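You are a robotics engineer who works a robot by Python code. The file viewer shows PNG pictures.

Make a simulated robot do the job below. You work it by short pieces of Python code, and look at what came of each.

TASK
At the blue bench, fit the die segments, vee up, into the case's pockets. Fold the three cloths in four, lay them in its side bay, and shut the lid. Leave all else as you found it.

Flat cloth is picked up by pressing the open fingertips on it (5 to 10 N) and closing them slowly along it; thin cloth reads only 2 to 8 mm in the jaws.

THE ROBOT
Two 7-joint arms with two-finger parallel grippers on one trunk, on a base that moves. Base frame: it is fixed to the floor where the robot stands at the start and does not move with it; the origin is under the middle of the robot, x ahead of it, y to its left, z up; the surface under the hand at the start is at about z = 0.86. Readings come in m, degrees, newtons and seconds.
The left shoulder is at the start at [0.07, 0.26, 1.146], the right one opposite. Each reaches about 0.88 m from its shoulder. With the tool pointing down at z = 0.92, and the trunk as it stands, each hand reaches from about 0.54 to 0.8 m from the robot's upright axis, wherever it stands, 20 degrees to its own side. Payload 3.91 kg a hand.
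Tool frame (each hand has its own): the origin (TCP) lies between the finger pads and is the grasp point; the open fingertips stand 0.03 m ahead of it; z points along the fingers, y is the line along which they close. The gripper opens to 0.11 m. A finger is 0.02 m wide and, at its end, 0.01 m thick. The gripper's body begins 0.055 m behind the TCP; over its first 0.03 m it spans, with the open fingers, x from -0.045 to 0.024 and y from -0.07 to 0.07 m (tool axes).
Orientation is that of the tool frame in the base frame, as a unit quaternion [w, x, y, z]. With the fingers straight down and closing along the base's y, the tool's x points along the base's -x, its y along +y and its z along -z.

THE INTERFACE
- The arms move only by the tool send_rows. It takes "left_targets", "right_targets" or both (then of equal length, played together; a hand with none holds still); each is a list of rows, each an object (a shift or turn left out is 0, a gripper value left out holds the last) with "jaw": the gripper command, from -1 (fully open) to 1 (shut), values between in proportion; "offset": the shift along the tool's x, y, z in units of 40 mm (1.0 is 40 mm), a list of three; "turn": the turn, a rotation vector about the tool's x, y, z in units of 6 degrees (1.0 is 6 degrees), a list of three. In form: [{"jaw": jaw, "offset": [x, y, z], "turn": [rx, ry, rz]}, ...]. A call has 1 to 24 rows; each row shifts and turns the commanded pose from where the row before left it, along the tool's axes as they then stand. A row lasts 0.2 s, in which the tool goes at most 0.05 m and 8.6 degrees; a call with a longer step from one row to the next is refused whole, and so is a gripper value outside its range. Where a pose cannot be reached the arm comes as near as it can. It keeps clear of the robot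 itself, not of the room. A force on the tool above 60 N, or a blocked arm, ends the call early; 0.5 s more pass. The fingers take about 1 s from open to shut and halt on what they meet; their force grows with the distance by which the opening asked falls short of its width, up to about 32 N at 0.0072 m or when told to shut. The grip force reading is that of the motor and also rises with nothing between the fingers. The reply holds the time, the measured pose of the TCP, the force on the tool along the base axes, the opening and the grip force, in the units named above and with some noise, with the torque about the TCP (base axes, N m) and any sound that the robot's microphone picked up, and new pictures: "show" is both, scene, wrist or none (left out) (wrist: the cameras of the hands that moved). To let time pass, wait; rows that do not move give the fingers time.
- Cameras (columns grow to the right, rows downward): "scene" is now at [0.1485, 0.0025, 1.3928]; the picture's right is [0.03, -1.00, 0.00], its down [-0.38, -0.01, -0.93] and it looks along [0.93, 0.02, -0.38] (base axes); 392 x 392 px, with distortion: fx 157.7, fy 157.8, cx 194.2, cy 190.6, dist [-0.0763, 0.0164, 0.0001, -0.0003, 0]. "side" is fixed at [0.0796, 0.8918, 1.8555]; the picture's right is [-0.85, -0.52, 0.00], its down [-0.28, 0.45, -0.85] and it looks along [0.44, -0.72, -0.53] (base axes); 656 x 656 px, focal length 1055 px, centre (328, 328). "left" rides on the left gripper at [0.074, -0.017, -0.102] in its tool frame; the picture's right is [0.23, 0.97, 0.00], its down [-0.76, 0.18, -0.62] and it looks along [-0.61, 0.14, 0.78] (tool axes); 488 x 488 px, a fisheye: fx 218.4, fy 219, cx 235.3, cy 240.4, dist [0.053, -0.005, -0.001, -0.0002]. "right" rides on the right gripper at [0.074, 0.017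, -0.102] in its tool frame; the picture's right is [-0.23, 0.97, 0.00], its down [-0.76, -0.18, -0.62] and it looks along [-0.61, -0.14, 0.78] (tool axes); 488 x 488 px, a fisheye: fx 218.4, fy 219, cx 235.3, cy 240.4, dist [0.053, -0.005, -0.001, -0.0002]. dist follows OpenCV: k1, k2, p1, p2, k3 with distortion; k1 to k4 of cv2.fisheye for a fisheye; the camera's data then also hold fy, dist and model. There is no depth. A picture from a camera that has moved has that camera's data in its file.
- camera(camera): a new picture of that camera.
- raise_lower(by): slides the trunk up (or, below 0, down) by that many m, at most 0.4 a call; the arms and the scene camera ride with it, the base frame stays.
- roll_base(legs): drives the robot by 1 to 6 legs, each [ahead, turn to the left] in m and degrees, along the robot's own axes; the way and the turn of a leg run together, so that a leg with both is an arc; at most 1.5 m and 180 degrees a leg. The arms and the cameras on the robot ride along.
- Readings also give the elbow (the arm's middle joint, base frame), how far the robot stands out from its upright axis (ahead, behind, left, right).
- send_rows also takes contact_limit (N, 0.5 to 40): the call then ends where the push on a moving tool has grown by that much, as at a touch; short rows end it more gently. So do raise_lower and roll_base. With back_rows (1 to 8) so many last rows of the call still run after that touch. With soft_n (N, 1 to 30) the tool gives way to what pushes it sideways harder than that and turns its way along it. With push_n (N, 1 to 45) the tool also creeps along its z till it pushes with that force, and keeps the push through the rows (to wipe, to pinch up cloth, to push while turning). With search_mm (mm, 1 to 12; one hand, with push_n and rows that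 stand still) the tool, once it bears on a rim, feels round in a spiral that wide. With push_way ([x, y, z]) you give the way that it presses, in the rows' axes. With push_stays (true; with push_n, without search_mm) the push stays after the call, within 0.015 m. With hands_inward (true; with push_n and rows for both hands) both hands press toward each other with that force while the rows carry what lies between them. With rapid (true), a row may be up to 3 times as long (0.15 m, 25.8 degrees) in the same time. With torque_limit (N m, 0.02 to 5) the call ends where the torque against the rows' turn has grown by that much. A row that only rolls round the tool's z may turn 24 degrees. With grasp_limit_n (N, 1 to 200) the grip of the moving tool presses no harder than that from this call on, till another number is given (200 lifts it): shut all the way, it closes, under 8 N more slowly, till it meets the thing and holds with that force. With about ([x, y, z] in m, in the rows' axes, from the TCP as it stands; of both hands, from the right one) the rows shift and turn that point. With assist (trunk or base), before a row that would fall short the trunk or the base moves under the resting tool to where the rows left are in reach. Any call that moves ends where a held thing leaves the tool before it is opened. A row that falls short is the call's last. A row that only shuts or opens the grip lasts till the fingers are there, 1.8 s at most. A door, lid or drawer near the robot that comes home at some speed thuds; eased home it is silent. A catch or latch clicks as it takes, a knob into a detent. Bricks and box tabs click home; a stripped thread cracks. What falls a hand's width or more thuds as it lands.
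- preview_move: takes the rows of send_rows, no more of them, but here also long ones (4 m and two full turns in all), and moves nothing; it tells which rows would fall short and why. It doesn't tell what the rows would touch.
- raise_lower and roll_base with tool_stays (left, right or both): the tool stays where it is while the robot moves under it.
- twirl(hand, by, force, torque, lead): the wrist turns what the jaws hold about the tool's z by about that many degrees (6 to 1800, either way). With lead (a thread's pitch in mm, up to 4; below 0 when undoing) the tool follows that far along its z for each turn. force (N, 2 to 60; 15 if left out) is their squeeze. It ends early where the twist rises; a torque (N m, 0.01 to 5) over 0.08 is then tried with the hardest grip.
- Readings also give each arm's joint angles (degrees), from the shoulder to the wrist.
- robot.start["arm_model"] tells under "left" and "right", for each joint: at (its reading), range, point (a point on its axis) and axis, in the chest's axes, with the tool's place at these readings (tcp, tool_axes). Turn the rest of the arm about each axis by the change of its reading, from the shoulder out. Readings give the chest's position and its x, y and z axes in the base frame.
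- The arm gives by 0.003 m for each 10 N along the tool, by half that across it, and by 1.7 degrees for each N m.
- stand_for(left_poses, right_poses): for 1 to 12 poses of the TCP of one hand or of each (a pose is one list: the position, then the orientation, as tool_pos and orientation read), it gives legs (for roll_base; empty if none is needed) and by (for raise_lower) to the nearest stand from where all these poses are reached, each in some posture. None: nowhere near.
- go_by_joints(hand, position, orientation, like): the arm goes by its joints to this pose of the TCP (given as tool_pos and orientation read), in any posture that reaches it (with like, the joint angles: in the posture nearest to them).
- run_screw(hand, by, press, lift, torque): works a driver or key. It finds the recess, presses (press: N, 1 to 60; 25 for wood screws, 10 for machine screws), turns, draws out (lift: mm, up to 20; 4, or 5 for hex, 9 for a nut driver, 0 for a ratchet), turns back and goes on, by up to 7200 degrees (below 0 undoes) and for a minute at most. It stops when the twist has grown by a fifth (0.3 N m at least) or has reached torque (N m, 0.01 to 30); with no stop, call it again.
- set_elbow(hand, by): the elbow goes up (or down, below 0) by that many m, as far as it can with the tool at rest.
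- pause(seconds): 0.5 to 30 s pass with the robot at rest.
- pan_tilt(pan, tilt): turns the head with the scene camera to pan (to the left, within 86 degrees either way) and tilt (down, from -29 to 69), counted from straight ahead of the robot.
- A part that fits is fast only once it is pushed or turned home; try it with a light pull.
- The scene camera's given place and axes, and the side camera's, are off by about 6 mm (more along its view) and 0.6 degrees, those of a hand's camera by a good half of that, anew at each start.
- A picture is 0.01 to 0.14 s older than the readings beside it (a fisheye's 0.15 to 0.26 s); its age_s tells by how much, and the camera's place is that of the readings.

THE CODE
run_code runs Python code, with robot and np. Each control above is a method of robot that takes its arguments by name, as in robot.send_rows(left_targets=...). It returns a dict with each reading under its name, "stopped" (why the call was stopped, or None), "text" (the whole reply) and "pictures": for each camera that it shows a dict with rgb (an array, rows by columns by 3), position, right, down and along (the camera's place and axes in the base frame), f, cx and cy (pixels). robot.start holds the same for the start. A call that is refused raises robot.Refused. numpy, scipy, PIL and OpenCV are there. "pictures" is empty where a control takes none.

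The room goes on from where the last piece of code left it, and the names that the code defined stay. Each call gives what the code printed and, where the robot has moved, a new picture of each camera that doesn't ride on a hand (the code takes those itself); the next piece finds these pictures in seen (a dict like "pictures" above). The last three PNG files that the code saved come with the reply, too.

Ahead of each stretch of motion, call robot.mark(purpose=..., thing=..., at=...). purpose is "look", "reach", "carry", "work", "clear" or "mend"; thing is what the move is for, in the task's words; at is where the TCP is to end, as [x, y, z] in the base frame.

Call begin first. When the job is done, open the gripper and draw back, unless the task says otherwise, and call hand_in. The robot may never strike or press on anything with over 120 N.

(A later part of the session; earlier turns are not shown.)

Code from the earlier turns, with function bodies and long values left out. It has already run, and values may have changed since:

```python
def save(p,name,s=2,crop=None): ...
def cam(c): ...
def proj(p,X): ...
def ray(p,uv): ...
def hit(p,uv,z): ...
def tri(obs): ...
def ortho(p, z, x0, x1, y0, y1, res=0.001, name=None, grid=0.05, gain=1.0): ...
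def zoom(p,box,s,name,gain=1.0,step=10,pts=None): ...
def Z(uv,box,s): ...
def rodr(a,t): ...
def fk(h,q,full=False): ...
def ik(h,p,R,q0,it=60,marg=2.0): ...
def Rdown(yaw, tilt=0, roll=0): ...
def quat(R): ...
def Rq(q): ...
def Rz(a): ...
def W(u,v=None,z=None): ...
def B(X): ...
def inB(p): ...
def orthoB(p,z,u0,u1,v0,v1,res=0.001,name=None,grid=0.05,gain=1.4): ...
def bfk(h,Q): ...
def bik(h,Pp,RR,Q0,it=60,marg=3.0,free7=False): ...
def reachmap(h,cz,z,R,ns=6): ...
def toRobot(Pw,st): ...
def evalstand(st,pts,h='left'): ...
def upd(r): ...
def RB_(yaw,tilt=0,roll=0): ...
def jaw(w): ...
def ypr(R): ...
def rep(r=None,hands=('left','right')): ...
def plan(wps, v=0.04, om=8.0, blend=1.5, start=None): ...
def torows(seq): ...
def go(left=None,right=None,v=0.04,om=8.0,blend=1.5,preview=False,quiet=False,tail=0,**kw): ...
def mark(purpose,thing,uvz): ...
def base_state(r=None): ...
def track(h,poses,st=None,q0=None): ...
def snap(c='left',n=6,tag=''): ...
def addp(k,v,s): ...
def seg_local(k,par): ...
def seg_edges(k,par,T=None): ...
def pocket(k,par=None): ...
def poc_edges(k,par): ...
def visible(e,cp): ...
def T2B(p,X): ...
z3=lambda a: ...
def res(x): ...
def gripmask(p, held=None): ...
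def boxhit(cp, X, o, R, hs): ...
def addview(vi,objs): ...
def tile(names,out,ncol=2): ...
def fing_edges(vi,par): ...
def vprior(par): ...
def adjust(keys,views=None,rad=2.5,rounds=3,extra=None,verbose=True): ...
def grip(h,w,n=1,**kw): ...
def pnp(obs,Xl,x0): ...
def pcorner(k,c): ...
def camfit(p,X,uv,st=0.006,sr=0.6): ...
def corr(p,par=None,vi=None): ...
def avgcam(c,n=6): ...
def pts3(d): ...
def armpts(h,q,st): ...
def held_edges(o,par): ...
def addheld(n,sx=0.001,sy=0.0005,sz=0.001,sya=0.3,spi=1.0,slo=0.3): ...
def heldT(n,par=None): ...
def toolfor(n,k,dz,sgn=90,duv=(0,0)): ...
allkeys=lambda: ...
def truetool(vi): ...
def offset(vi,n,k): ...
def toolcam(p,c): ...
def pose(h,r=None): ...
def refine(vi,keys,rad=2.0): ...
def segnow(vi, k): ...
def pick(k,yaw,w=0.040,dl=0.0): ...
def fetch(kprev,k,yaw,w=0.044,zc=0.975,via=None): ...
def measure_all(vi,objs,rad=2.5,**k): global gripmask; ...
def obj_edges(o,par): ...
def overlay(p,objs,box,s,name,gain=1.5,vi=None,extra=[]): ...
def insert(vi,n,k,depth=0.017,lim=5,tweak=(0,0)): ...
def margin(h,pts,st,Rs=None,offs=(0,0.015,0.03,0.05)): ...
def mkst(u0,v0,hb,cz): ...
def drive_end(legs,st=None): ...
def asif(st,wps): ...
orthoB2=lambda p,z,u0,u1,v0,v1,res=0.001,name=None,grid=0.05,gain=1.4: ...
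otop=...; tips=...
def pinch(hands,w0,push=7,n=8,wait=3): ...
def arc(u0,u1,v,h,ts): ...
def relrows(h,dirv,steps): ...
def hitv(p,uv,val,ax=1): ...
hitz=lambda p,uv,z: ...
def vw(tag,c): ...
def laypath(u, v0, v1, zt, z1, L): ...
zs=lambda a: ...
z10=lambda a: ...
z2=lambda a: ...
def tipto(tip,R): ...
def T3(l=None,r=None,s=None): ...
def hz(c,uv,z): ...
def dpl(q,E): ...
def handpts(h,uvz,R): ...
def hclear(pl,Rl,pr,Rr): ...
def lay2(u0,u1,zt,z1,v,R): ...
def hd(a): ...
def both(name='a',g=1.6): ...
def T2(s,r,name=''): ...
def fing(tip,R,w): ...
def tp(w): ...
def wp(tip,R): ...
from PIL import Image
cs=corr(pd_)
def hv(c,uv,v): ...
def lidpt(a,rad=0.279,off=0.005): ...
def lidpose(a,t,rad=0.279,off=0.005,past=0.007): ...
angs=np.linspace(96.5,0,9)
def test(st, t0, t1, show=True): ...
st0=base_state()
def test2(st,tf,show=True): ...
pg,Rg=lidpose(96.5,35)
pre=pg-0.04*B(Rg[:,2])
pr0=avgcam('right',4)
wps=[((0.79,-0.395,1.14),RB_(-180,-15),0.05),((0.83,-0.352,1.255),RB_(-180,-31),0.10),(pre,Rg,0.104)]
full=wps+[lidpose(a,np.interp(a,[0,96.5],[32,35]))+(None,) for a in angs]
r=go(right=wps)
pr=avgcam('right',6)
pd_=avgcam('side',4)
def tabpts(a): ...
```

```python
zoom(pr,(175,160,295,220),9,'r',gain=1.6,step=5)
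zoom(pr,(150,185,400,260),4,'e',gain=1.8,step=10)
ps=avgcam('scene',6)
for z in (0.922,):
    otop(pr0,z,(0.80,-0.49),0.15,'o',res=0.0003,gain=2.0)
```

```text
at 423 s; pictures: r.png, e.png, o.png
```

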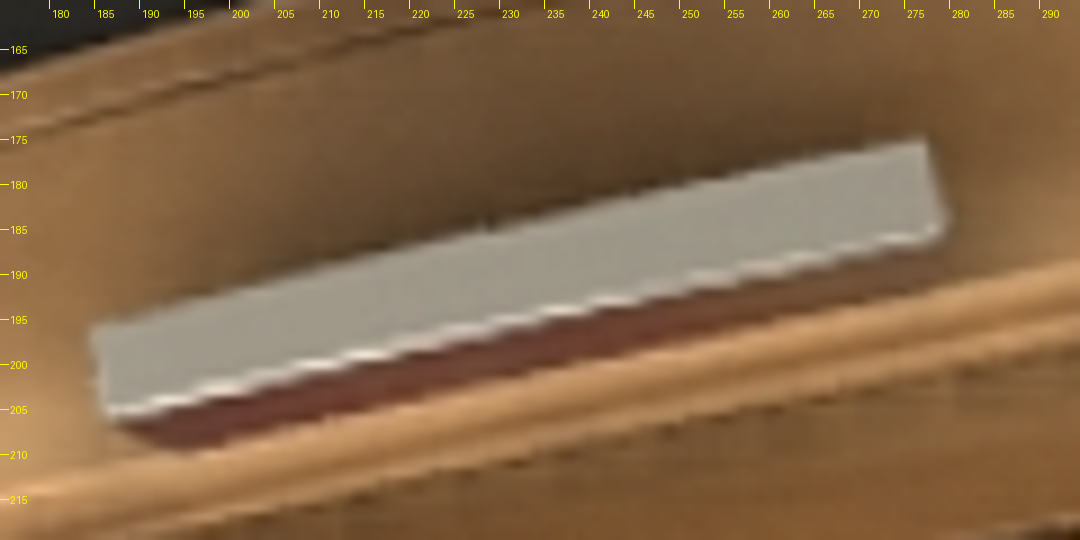

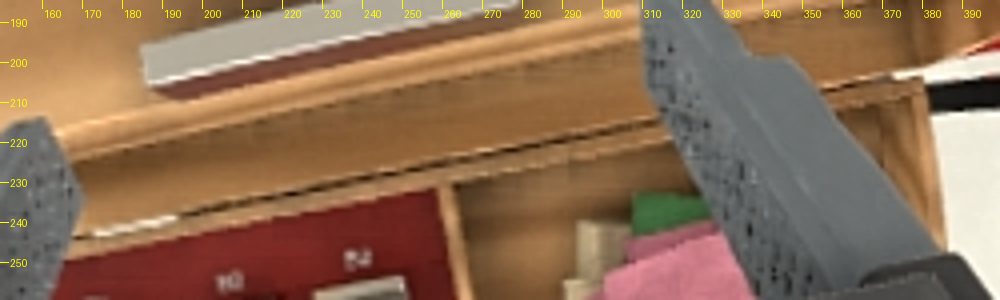

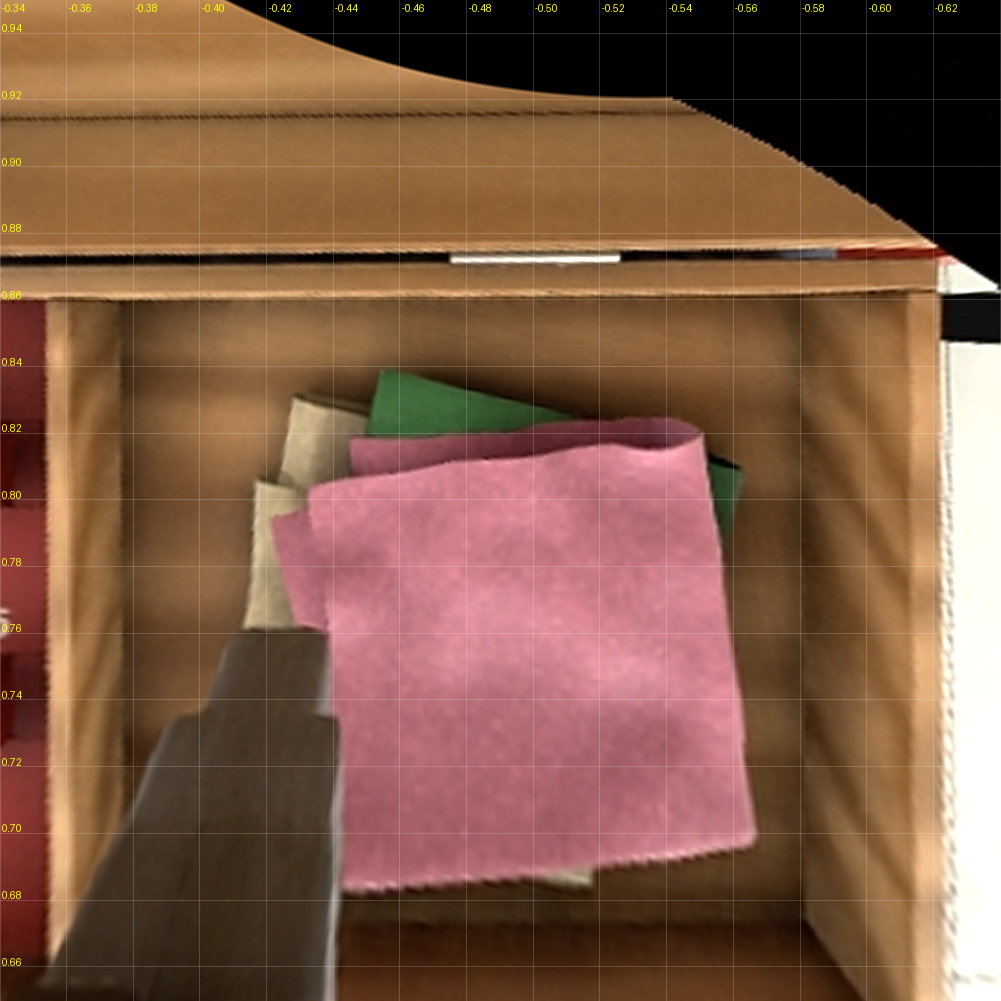

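```python
cr=corr(pr)
P=[]
for a,b in [((184.3,195.8),(61.2,278.2)),((186,206.3),(68.8,278.6)),((277.4,174.6),(82.5,248.7)),((280,186),(89.5,249)),((194,210.3),(71.8,292.4))]:
    X,e=tri([(cr,a),(cs,b)]); P.append(X); print(X.round(4),e, hz(cr,a,1.204).round(4))
print(np.mean(P[:4],0))
for uv in [(173,243.2),(193.5,238.7),(260,224.3),(300,215.7),(365,204.5)]:
    print(hz(cr,uv,0.922).round(4))
print('fingertips',tips(pr))
```

```text
[ 0.9148 -0.303   1.2048] [array([-0.7, -1.3]), array([1.1, 0.1])] [ 0.9137 -0.3032  1.204 ]
[ 0.9053 -0.3031  1.2052] [array([-0.4, -0.8]), array([0.7, 0. ])] [ 0.9048 -0.303   1.204 ]
[ 0.9145 -0.3801  1.2068] [array([-0.6, -1.2]), array([ 0.8, -0. ])] [ 0.9141 -0.3807  1.204 ]
[ 0.9051 -0.3802  1.2071] [array([-0.5, -1. ]), array([ 0.7, -0.1])] [ 0.9047 -0.3808  1.204 ]
[ 0.9035 -0.303   1.1854] [array([-0.7, -1.2]), array([1., 0.])] [ 0.9    -0.3092  1.204 ]
[ 0.90990584 -0.34160983  1.20596828]
[ 0.8746 -0.1585  0.922 ]
[ 0.8753 -0.2085  0.922 ]
[ 0.8779 -0.355   0.922 ]
[ 0.8798 -0.44    0.922 ]
[ 0.8783 -0.588   0.922 ]
Traceback (most recent call last):
  File "code158", line 8, in <module>
    print('fingertips',tips(pr))
                       ~~~~^^^^
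  File "code51", line 11, in tips
    w=p['w']/2; return [T2B(p,[(-.01,s*w,.03),(.01,s*w,.03),(.01,s*(w+.01),.03),(-.01,s*(w+.01),.03),(-.01,s*w,.03)]) for s in (1,-1)]
      ~^^^^^
KeyError: 'w'
at 423 s; pictures: none, as the robot has not moved
```

```python
HG=np.array([0.8750,-0.3416,0.9225])
piv=np.array([0.9093,-0.3416,1.2003])
d=piv-HG; RAD=np.hypot(d[0],d[2]); A0=np.degrees(np.arctan2(d[2],-d[0])); print(RAD,A0)
def lp(a,t,rad=None):
    rad=RAD if rad is None else rad
    R=RB_(-180,-t); a=np.radians(a)
    return HG+rad*np.array([-np.cos(a),0,np.sin(a)])-0.023*B(R[:,2]),R
pg,Rg=lp(A0,35); print(pg)
mark('reach','lid',pg)
r=go(right=[(pg+[0,0,-0.0008],Rg,0.098,0.015)])
pr=avgcam('right',3); pd_=avgcam('side',4)
zoom(pr,(100,100,400,330),3,'r',gain=1.6,step=20)
zoom(pd_,(30,220,130,320),9,'d',gain=1.8,step=10)
```

```text
0.2799095032327412 97.03869317659398
[ 0.89610774 -0.3416      1.2191405 ]
t 424.0 stopped: None | base [0.0942, 0.0144, 44.2] chest z 1.3991
  right uvz [0.8964, -0.3403, 1.2184] ypr [179.83, -35.22, -0.54] F [0.1, -0.1, -0.2] T [0.03, -0.0, 0.01] w 0.0984 grip 0.1 q [109, 62, -113, 81, -58, -12, -52]
  >> right joints allow a turn about the tool's z of: [230.0, -130.0]
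at 424 s; pictures: scene, side, r.png, d.png
```

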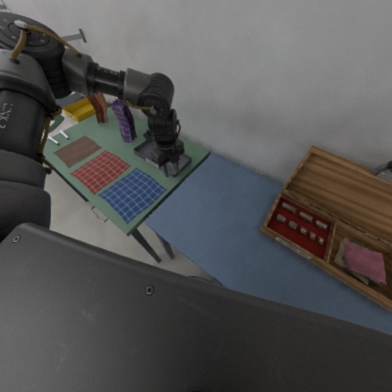

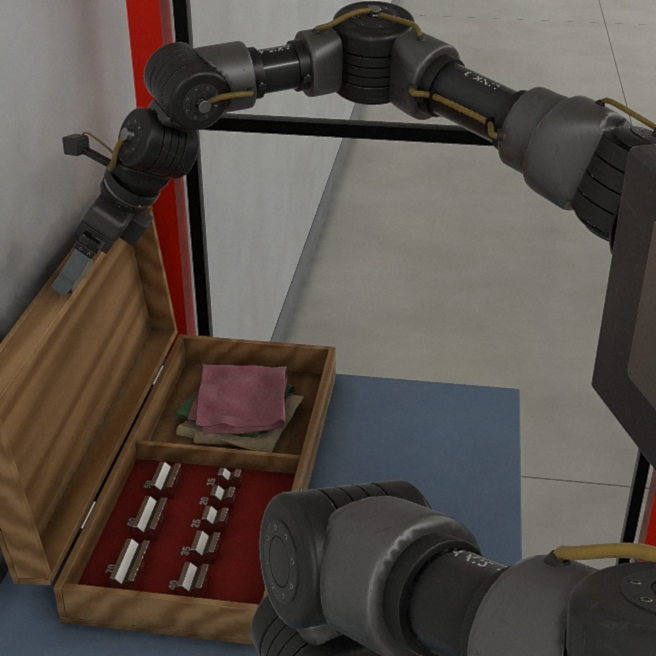

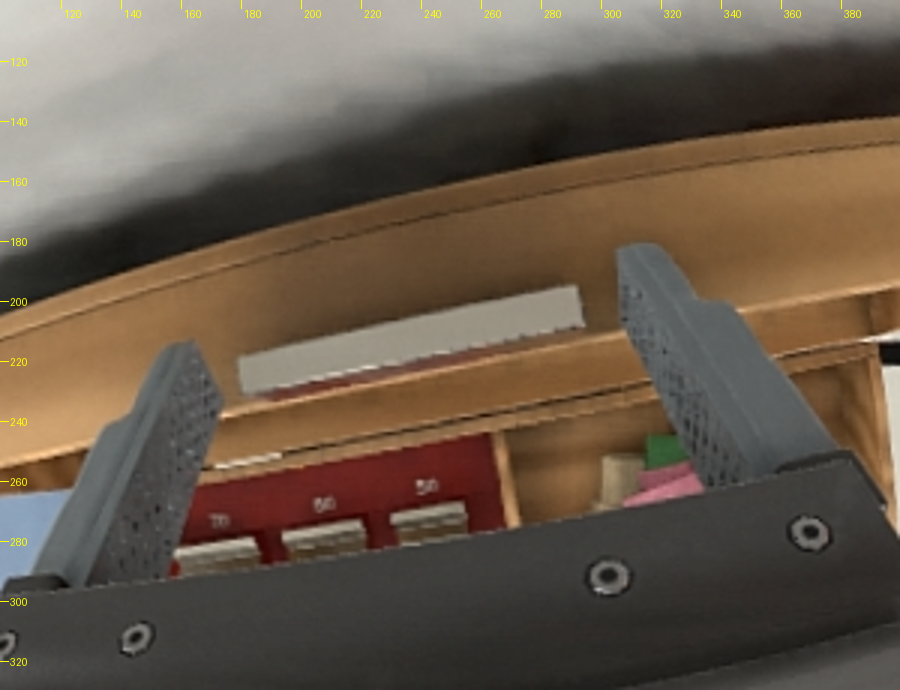

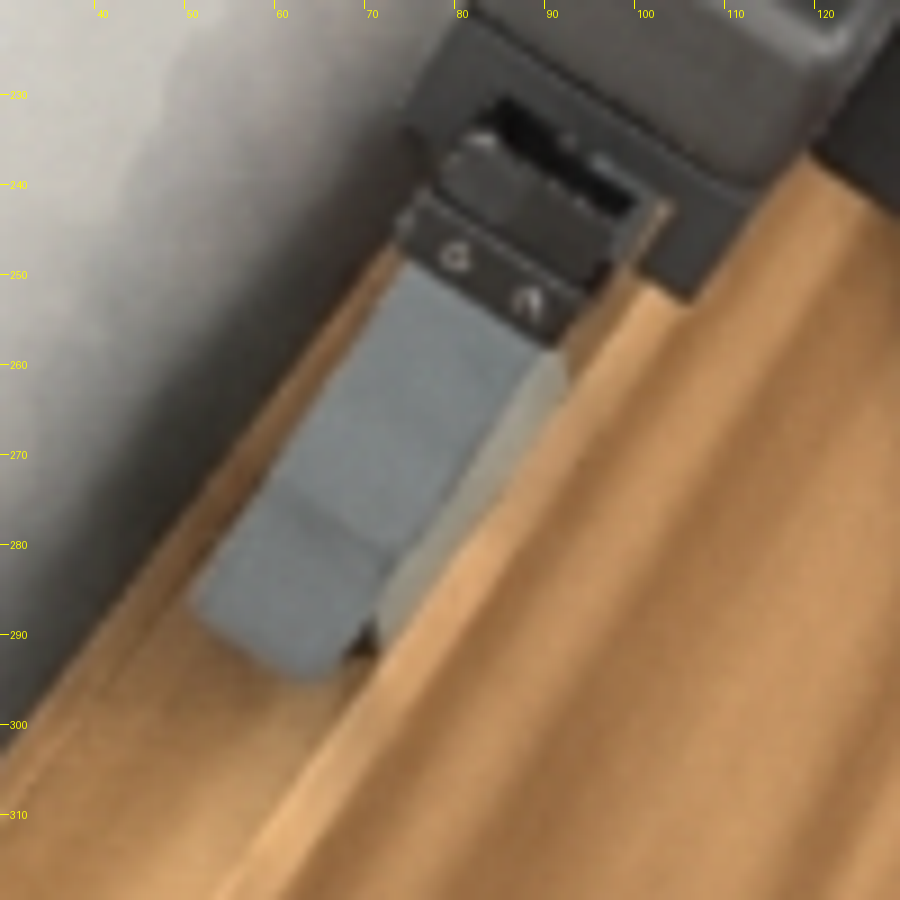

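```python
r=grip('right',0.066,n=2); rep(r,['right'])
print(r['text'][:600])
pr=avgcam('right',3); pd_=avgcam('side',4)
zoom(pr,(100,100,400,330),3,'r',gain=1.6,step=20)
zoom(pd_,(30,220,130,320),9,'d',gain=1.8,step=10)
```

```text
t 425.0 stopped: None | base [0.0942, 0.0144, 44.2] chest z 1.3991
  right uvz [0.8966, -0.3402, 1.2191] ypr [179.83, -35.22, -0.54] F [-0.3, 0.2, -0.3] T [0.03, -0.02, -0.01] w 0.0799 grip 31.6 q [109, 62, -113, 81, -58, -12, -52]
  >> right joints allow a turn about the tool's z of: [230.0, -130.0]
clock: 425.0
left_tool_pos: [0.3061, 0.5156, 1.1609]
left_orientation: [-0.001, 0.627, 0.779, 0.002]
left_contact_force: [0.2, 0.3, -0.3]
left_mean force: [0.17, 0.32, -0.31]
left_ft_torque: [-0.03, 0.03, -0.01]
left_gripper_width: 0.0403
left_finger_force: 0.1
left_joint angles: [111.4, 27.9, -119.0, 109.6, -66.6, 11.4, 47.7]
left_elbow: [0.095, 0.585, 1.512]
right_tool_pos: [0.9585, 0.0288, 1.2191]
right_orientation: [-0.063, 0.935, 0.186, 0.296]
right_contact_force: [-0.4, 0.1, -0.3]
right_mean force: [-0.14, -0.08, -0.29]
right_ft_torque: [0.04, -0.01, -0.01]
right_gripper_width: 0.0799
ri
at 425 s; pictures: scene, side, r.png, d.png
```

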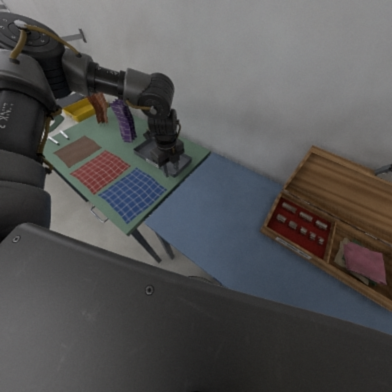

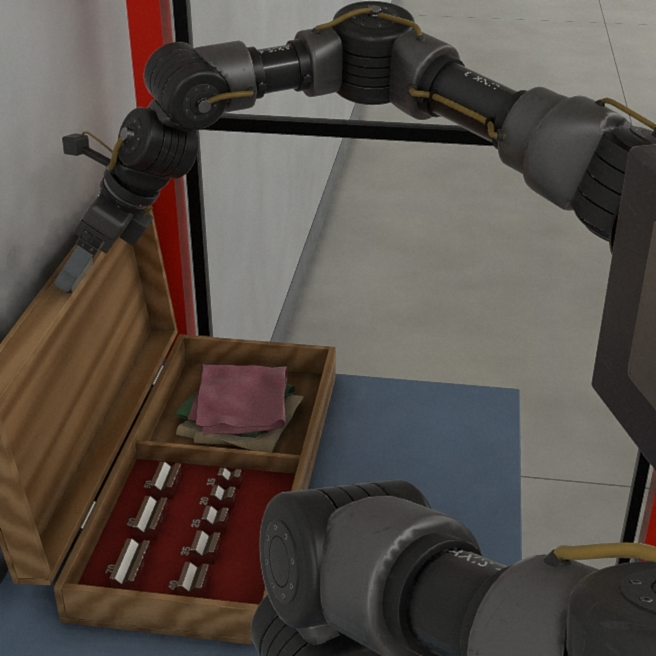

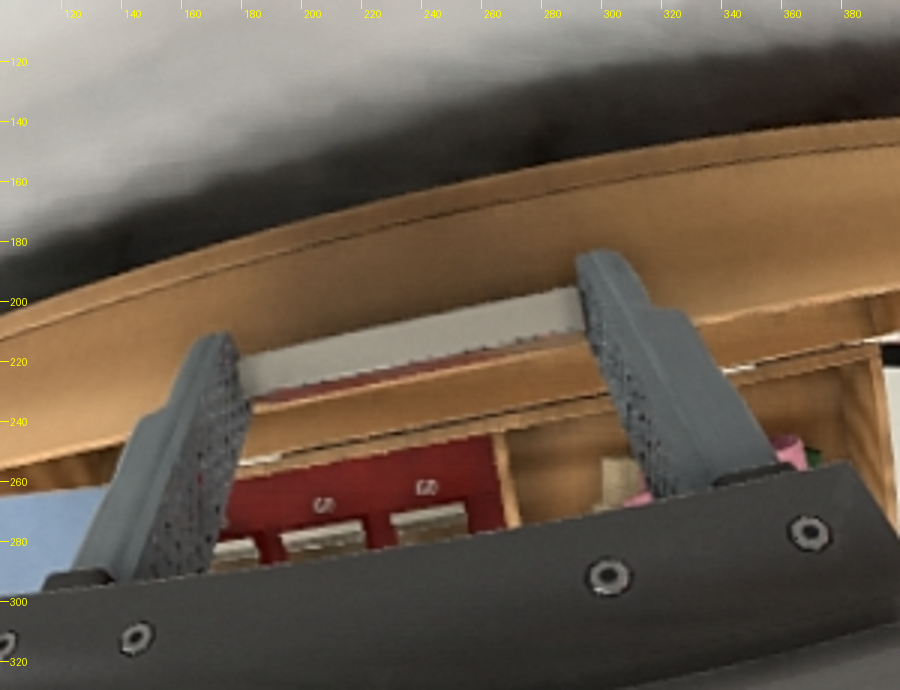

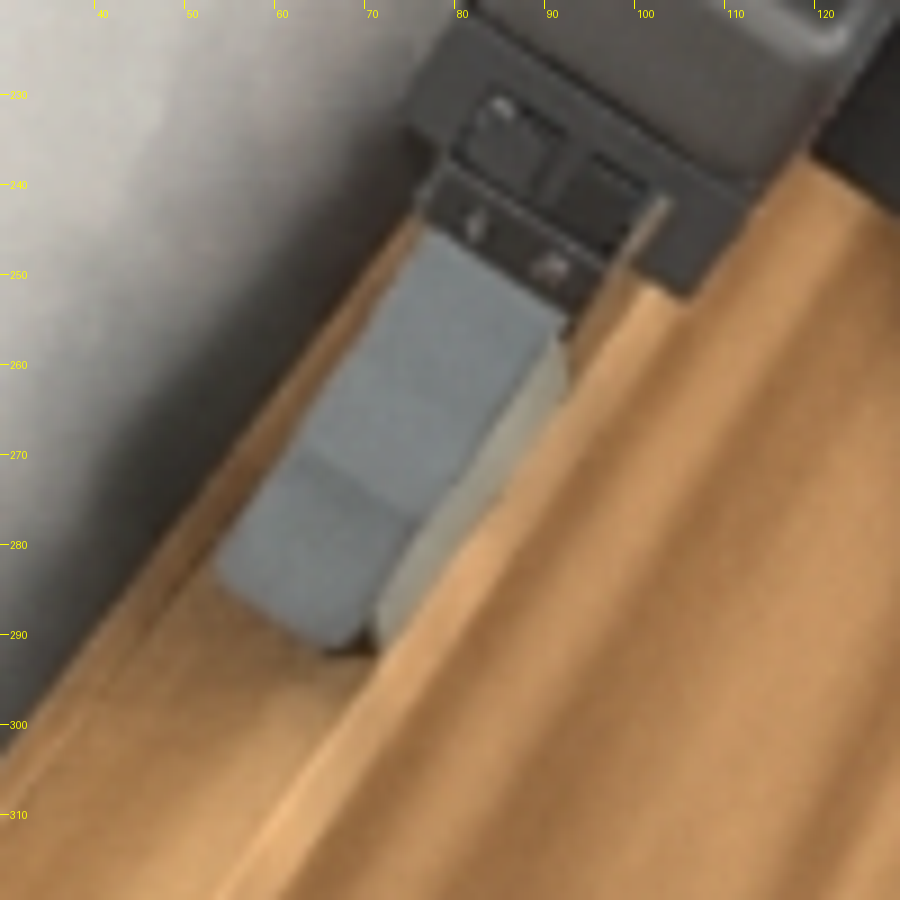

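```python
p0,R0=pose('right'); p0=B(p0); zt=B(R0[:,2])
piv=p0+0.023*zt; d=piv-HG; RAD=np.hypot(d[0],d[2]); A0=np.degrees(np.arctan2(d[2],-d[0])); V0=piv[1]; print(piv,RAD,A0)
def arc(a,rad):
    ar=np.radians(a); x=np.array([HG[0]-rad*np.cos(ar),V0-0.001*(A0-a)/A0,HG[2]+rad*np.sin(ar)])
    return x-0.023*zt
def radrep(r):
    p,R=pose('right',r); q=B(p)+0.023*B(R[:,2]); d=q-HG; a=np.arctan2(d[2],-d[0]); F=B(r['right_contact_force'])
    er=np.array([-np.cos(a),0,np.sin(a)]); et=np.array([np.sin(a),0,np.cos(a)])
    print('angle',round(np.degrees(a),1),'rad',round(np.hypot(d[0],d[2]),4),'Fr',round(F@er,1),'Ft(open dir)',round(F@et,1),'Fv',round(F[1],1))
mark('work','lid',arc(1,RAD))
aa=np.linspace(A0,57,13)[1:]
r=go(right=[(arc(a,RAD),None,None) for a in aa],v=0.017,blend=1.5)
radrep(r)
pr=avgcam('right',3); pd_=avgcam('side',3)
zoom(pr,(100,100,400,330),3,'r',gain=1.6,step=20)
```

```text
[ 0.90973398 -0.34126996  1.19979554] 0.2794624574740467 97.13967216573424
t 428.3 stopped: None | base [0.0942, 0.0144, 44.2] chest z 1.3992
  right uvz [0.7088, -0.341, 1.1754] ypr [179.83, -35.54, -0.23] F [-1.0, -2.6, -0.2] T [-0.43, -0.03, -0.33] w 0.0799 grip 31.9 q [109, 82, -110, 126, -70, -31, -29]
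  >> right joints allow a turn about the tool's z of: [200.0, -140.0]
angle 56.9 rad 0.2797 Fr 0.4 Ft(open dir) -0.9 Fv -2.6
at 428 s; pictures: scene, side, r.png
```

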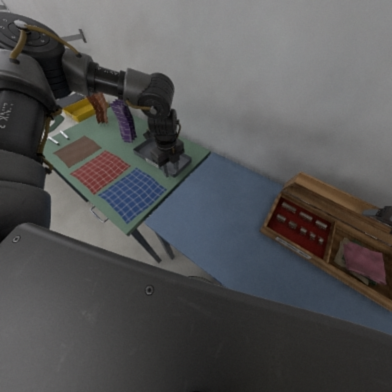

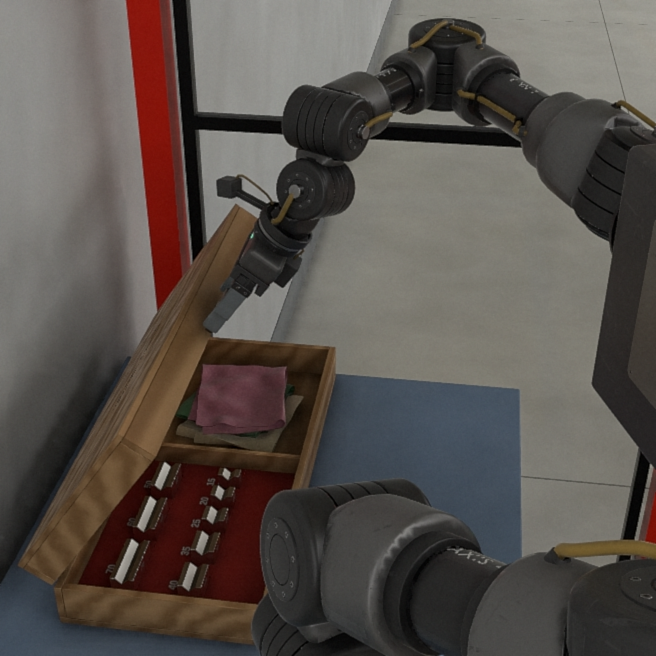

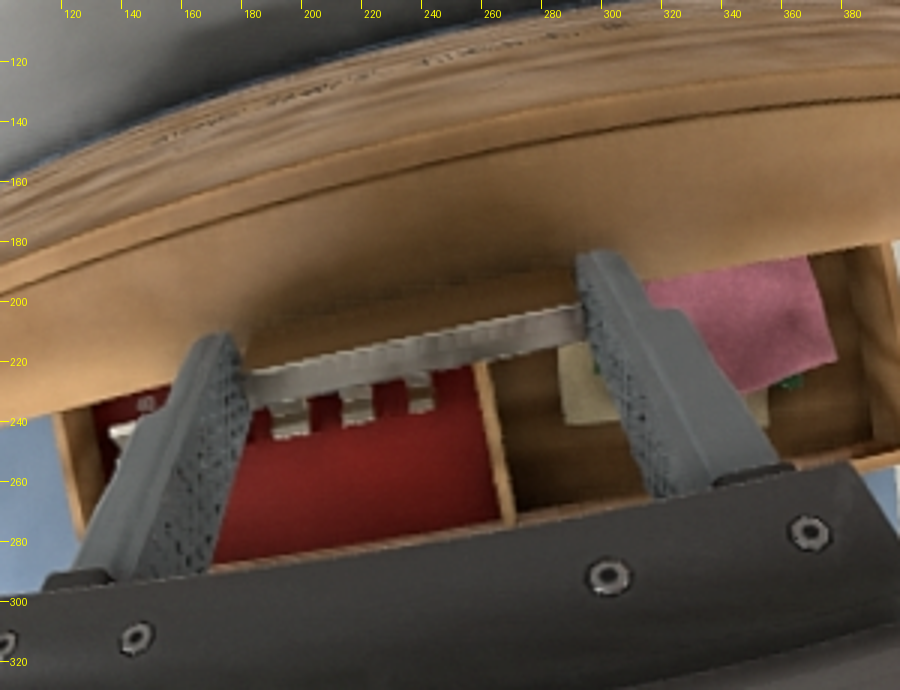

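```python
aa=np.linspace(57,4.5,16)[1:]
wp=[(arc(a,RAD)+[0,-0.0012*(57-a)/52,0],None,None,0.017 if a>12 else 0.010) for a in aa]
go(right=wp,preview=True)
r=go(right=wp,blend=1.5)
radrep(r)
pr=avgcam('right',3); pd_=avgcam('side',3)
zoom(pr,(60,60,440,330),2.5,'r',gain=1.6,step=20)
```

```text
19 rows; every row is in reach
t 432.3 stopped: None | base [0.0942, 0.0144, 44.2] chest z 1.3995
  right uvz [0.5851, -0.3417, 0.9636] ypr [-179.78, -35.68, -0.2] F [3.0, -4.0, -0.1] T [-0.35, -0.2, 0.22] w 0.0799 grip 32.2 q [57, 80, -122, 126, 13, -57, -77]
  >> right joints allow a turn about the tool's z of: [240.0, -100.0]
angle 4.6 rad 0.2774 Fr -3.0 Ft(open dir) 0.1 Fv -4.0
Traceback (most recent call last):
  File "code162", line 7, in <module>
    zoom(pr,(60,60,440,330),2.5,'r',gain=1.6,step=20)
    ~~~~^^^^^^^^^^^^^^^^^^^^^^^^^^^^^^^^^^^^^^^^^^^^^
  File "code3", line 5, in zoom
    I=Image.fromarray(im).resize(((x1-x0)*s,(y1-y0)*s),Image.BICUBIC); D=ImageDraw.Draw(I,'RGBA')
TypeError: 'float' object cannot be interpreted as an integer
at 432 s; pictures: scene, side
```

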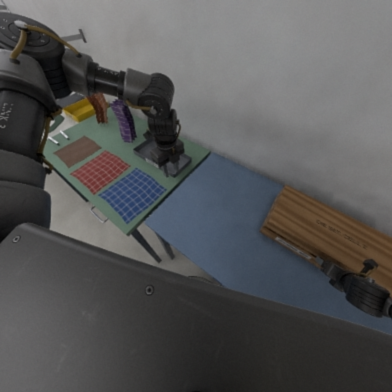

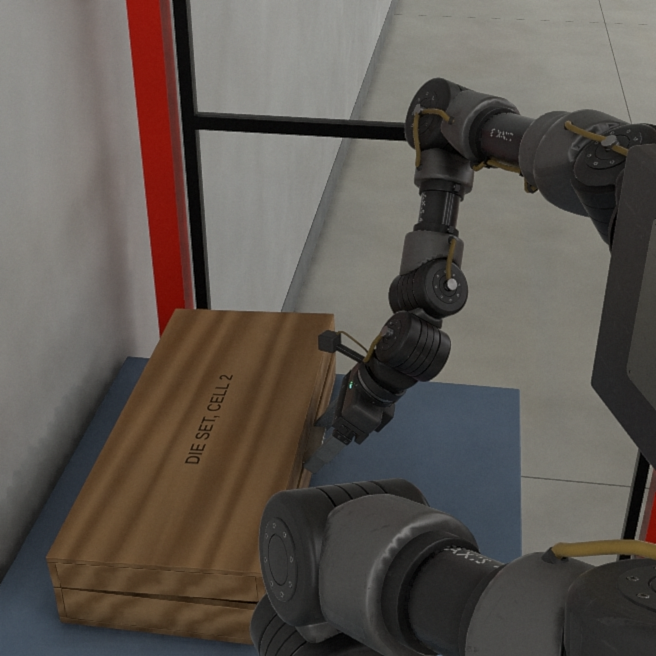

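```python
p,R=pose('right'); p=B(p)
r=go(right=[(p+[-0.0003,-0.0005,-0.025],None,None,0.004)],blend=0.5,contact_limit=9)
radrep(r)
pr=avgcam('right',3); pd_=avgcam('side',5); ps=avgcam('scene',5)
zoom(pr,(60,60,440,330),3,'r',gain=1.6,step=20)
zoom(pd_,(30,520,290,656),4,'d',gain=1.8,step=10)
zoom(ps,(250,170,392,330),6,'s',gain=1.6,step=10)
```

```text
t 434.1 stopped: stopped in row 6 (right hand): the force on the tool changed by as much as was asked; the commanded pose now lies on the row's line, as far along as the tool got | base [0.0942, 0.0144, 44.2] chest z 1.3994
  right uvz [0.5843, -0.3417, 0.9496] ypr [-179.85, -35.88, -0.06] F [2.6, -2.5, -0.2] T [-0.72, 0.08, -0.54] w 0.0799 grip 31.9 q [54, 78, -122, 124, 18, -57, -79]
  >> right joints allow a turn about the tool's z of: [250.0, -100.0] | stopped in row 6 (right hand): the force on the tool changed by as much as was asked; the commanded pose now lies on the row's line, as far along as the tool got
angle 1.7 rad 0.2773 Fr -2.6 Ft(open dir) -0.1 Fv -2.5
at 434 s; pictures: scene, side, r.png, d.png, s.png
```

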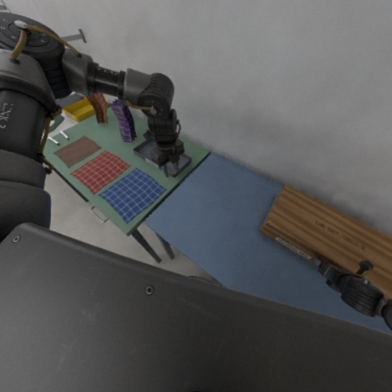

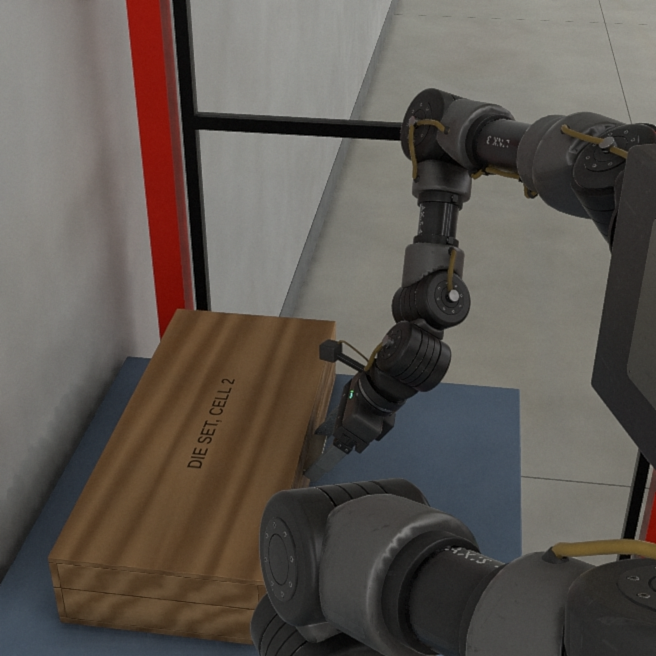

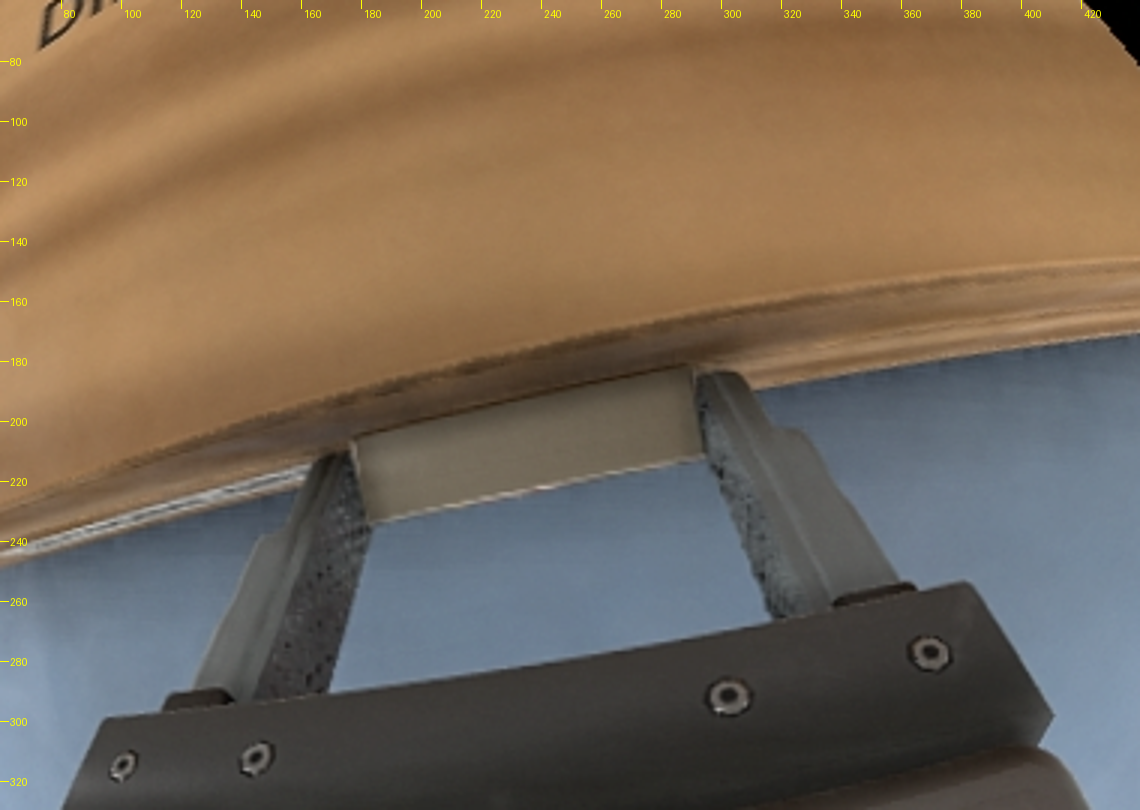

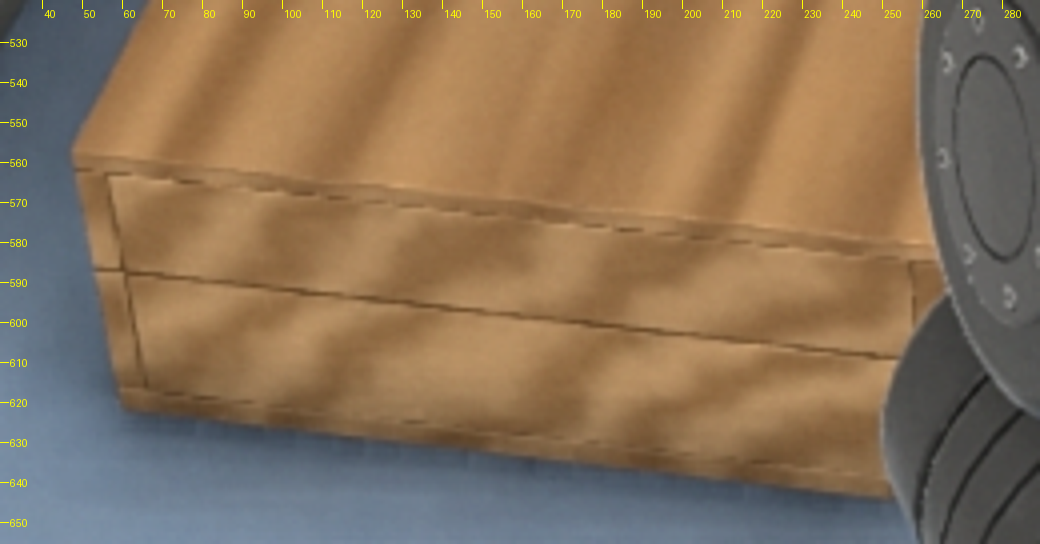

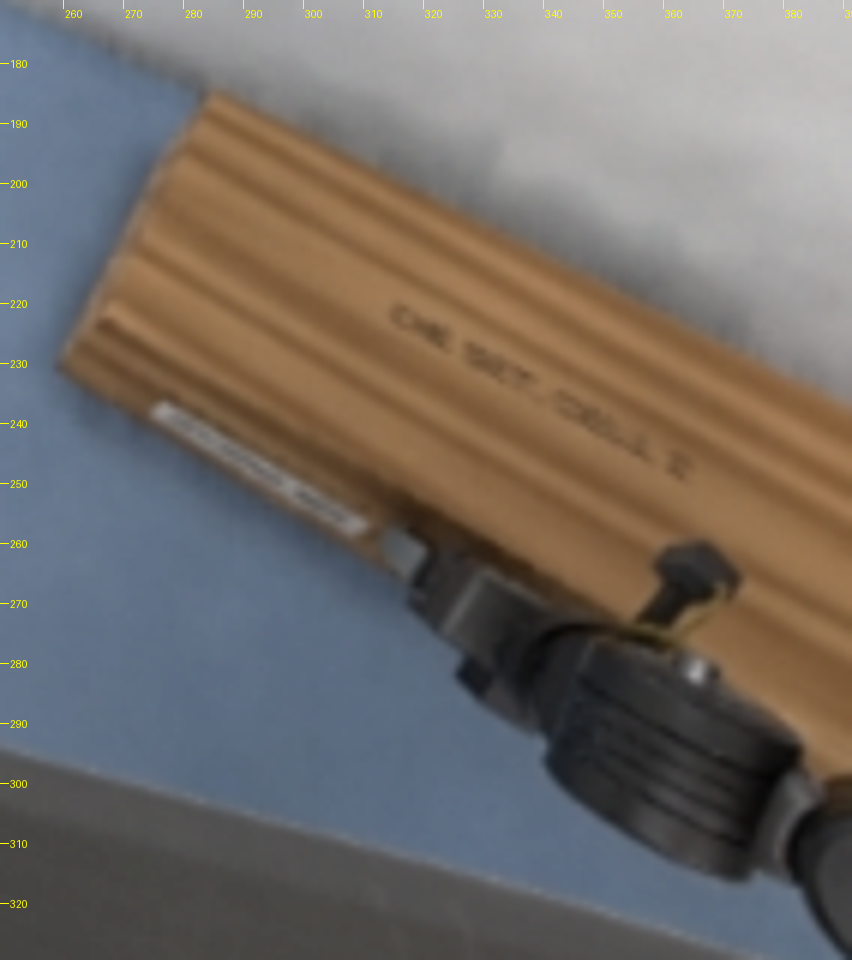

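```python
p,R=pose('right'); p=B(p); zt=B(R[:,2])
end=(0.535,-0.375,1.09)
wp=[(p-0.035*zt,None,None,0.02),(end,RB_(-180,-15),None,0.04)]
go(right=wp,preview=True)
mark('clear','lid',end)
r=grip('right',0.105,n=1); rep(r,['right'])
assert r['right_gripper_width']>0.095
r=go(right=wp)
pr=avgcam('right',3); pd_=avgcam('side',5); ps=avgcam('scene',5)
Image.fromarray(pr['rgb'].astype(np.uint8)).resize((976,976),Image.LANCZOS).save('r.png')
zoom(pd_,(20,280,400,656),3,'d',gain=1.8,step=20)
zoom(ps,(0,50,392,392),3,'s',gain=1.4,step=20)
```

```text
7 rows; every row is in reach
t 434.9 stopped: None | base [0.0942, 0.0144, 44.2] chest z 1.3995
  right uvz [0.5825, -0.34, 0.9498] ypr [179.56, -35.18, -0.27] F [0.3, -0.3, -0.2] T [0.04, 0.03, 0.02] w 0.1049 grip 0.0 q [55, 78, -122, 124, 15, -57, -76]
  >> right joints allow a turn about the tool's z of: [250.0, -100.0]
t 436.9 stopped: None | base [0.0942, 0.0144, 44.2] chest z 1.3995
  right uvz [0.5352, -0.3749, 1.0908] ypr [-179.85, -14.94, -0.29] F [-0.2, -0.0, -0.2] T [0.02, -0.03, -0.01] w 0.1049 grip 0.0 q [82, 94, -97, 142, -74, -25, -23]
  >> right joints allow a turn about the tool's z of: [190.0, -150.0]
at 437 s; pictures: scene, side, r.png, d.png, s.png
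```

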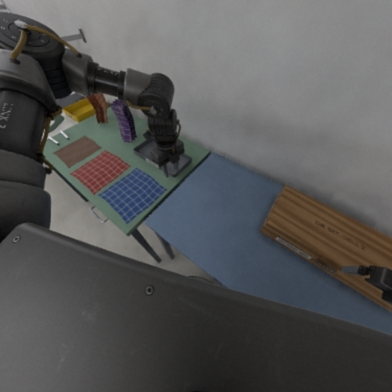

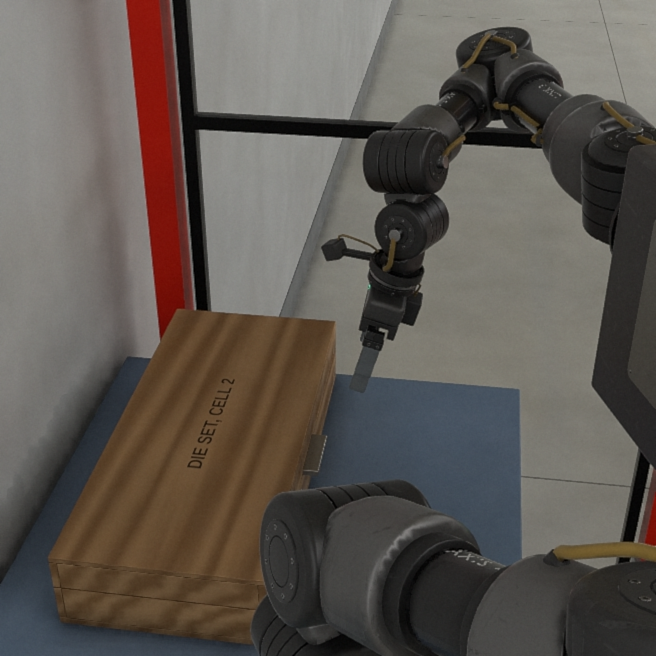

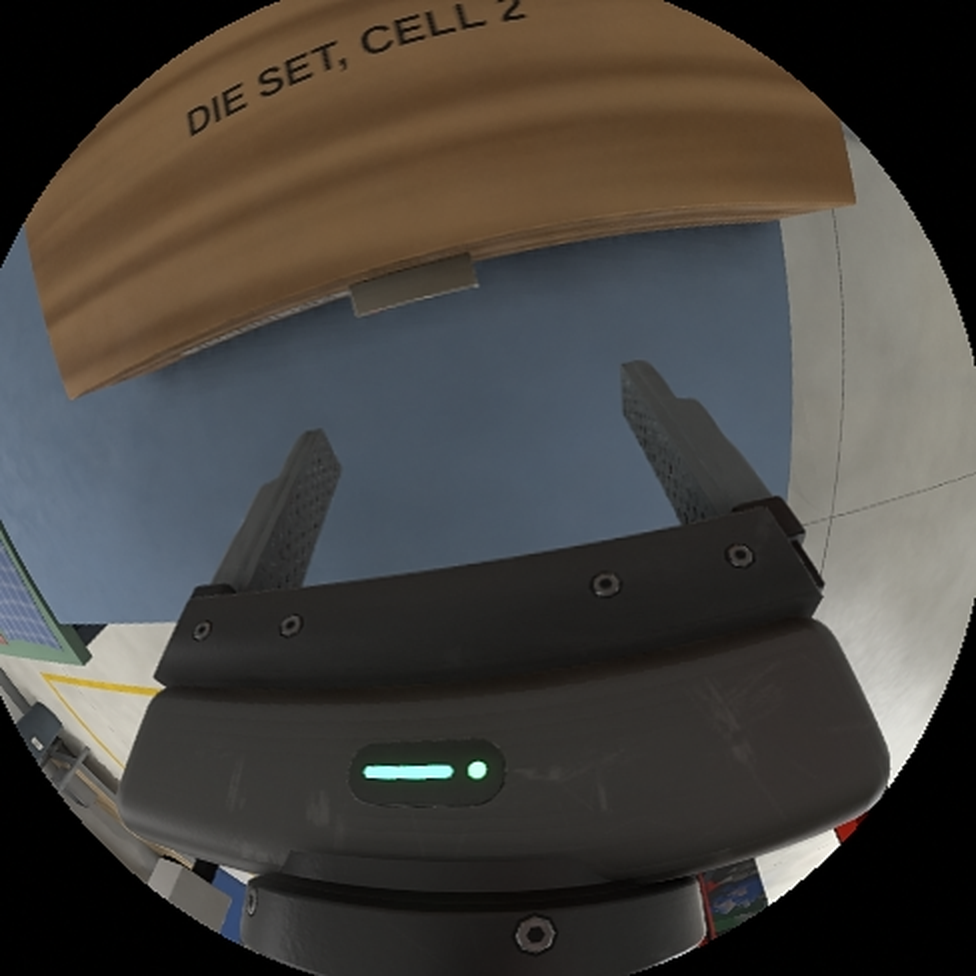

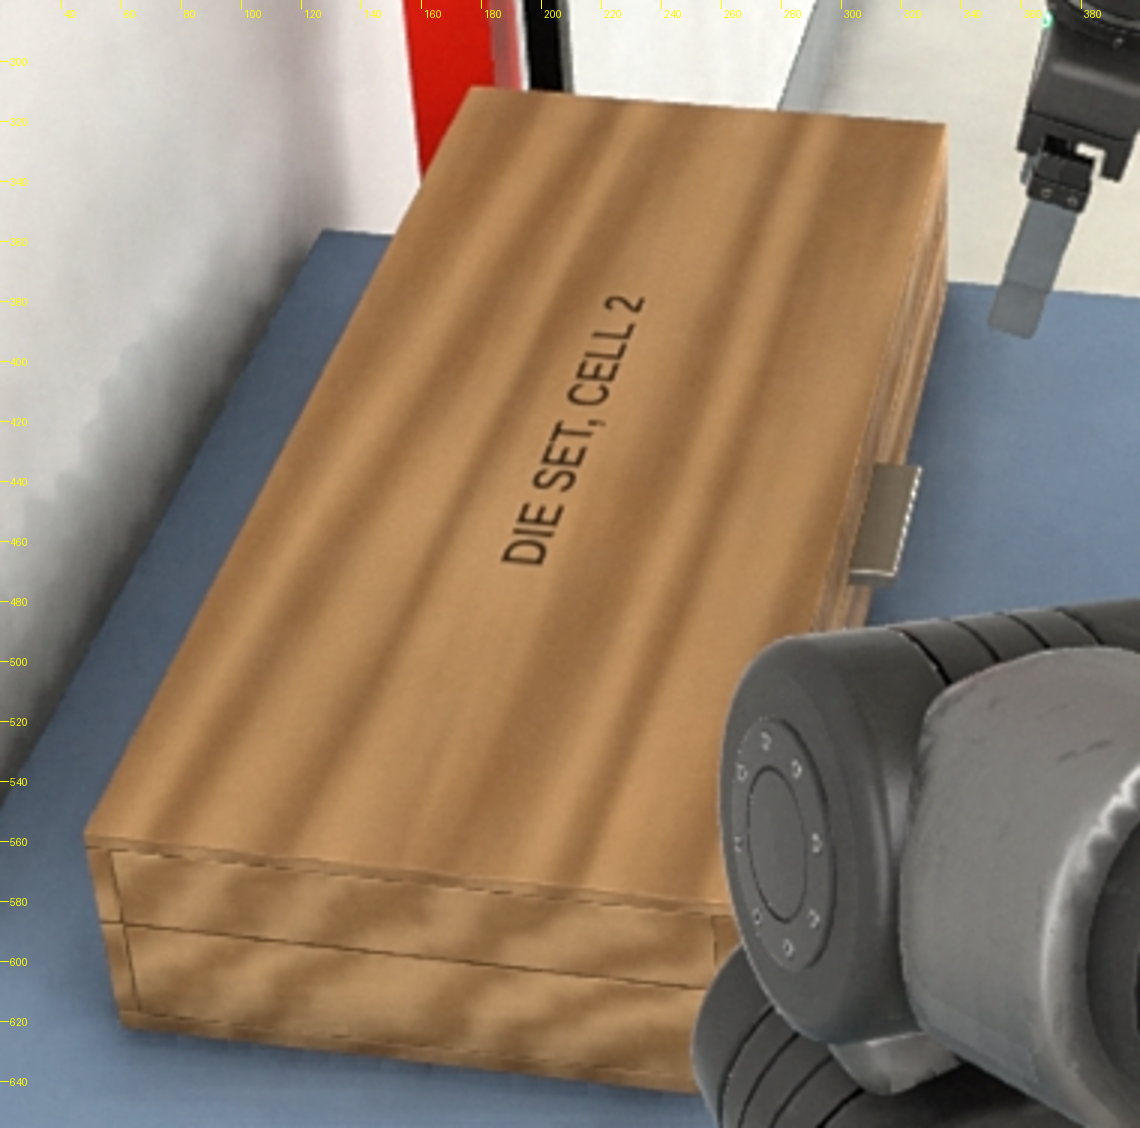

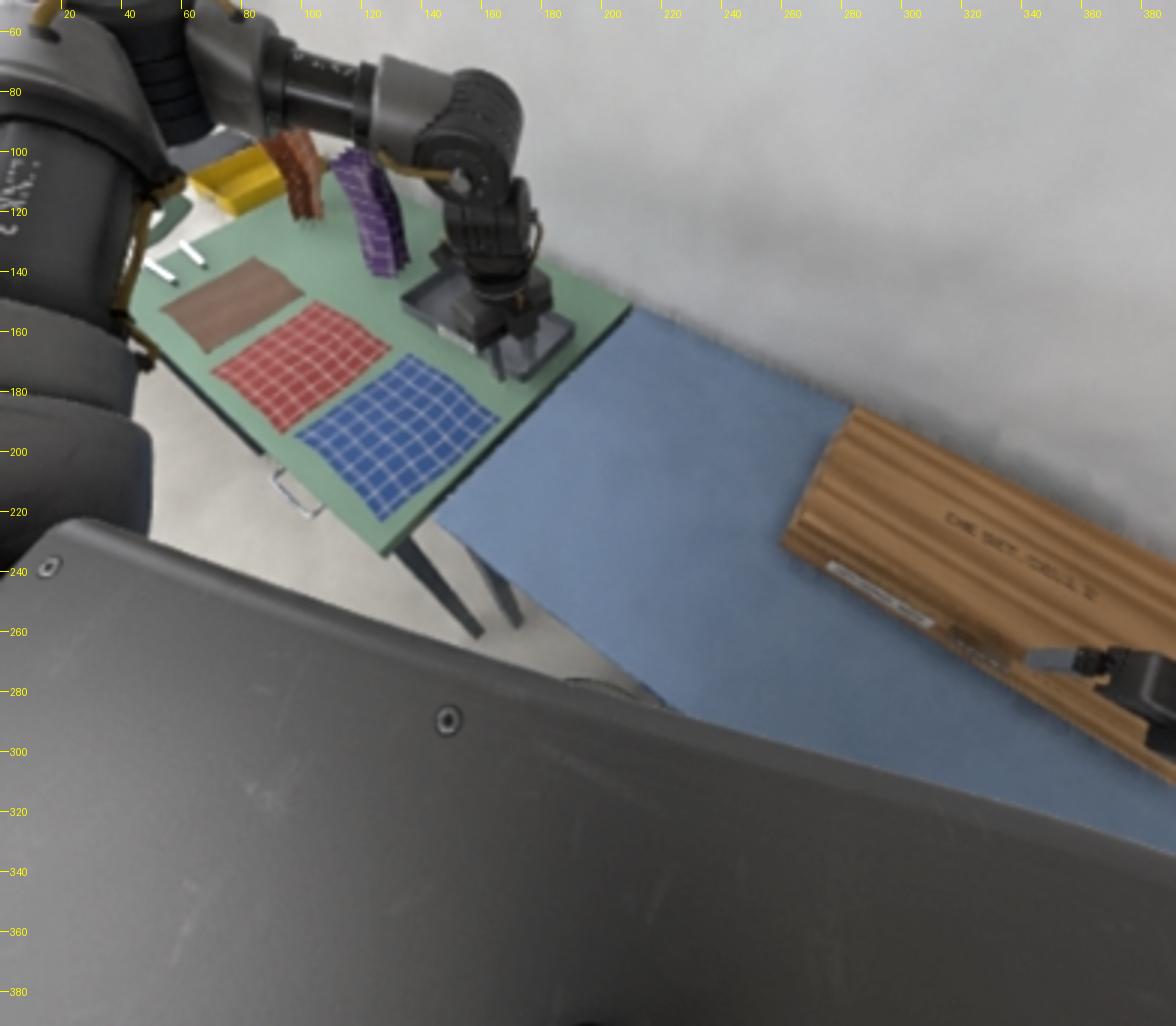

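```python
s0=robot.start['pictures']
print(s0.keys())
a=Image.fromarray(s0['side']['rgb'].astype(np.uint8)); b=Image.fromarray(pd_['rgb'].astype(np.uint8))
I=Image.new('RGB',(1312,656)); I.paste(a,(0,0)); I.paste(b,(656,0)); I.save('d.png')
a=Image.fromarray(s0['scene']['rgb'].astype(np.uint8)).resize((784,784),Image.LANCZOS); b=Image.fromarray(ps['rgb'].astype(np.uint8)).resize((784,784),Image.LANCZOS)
I=Image.new('RGB',(1568,784)); I.paste(a,(0,0)); I.paste(b,(784,0)); I.save('s.png')
pl=avgcam('left',3); Image.fromarray(pl['rgb'].astype(np.uint8)).resize((976,976),Image.LANCZOS).save('l.png')
```

```text
dict_keys(['scene', 'right', 'left', 'side'])
at 437 s; pictures: d.png, s.png, l.png
```

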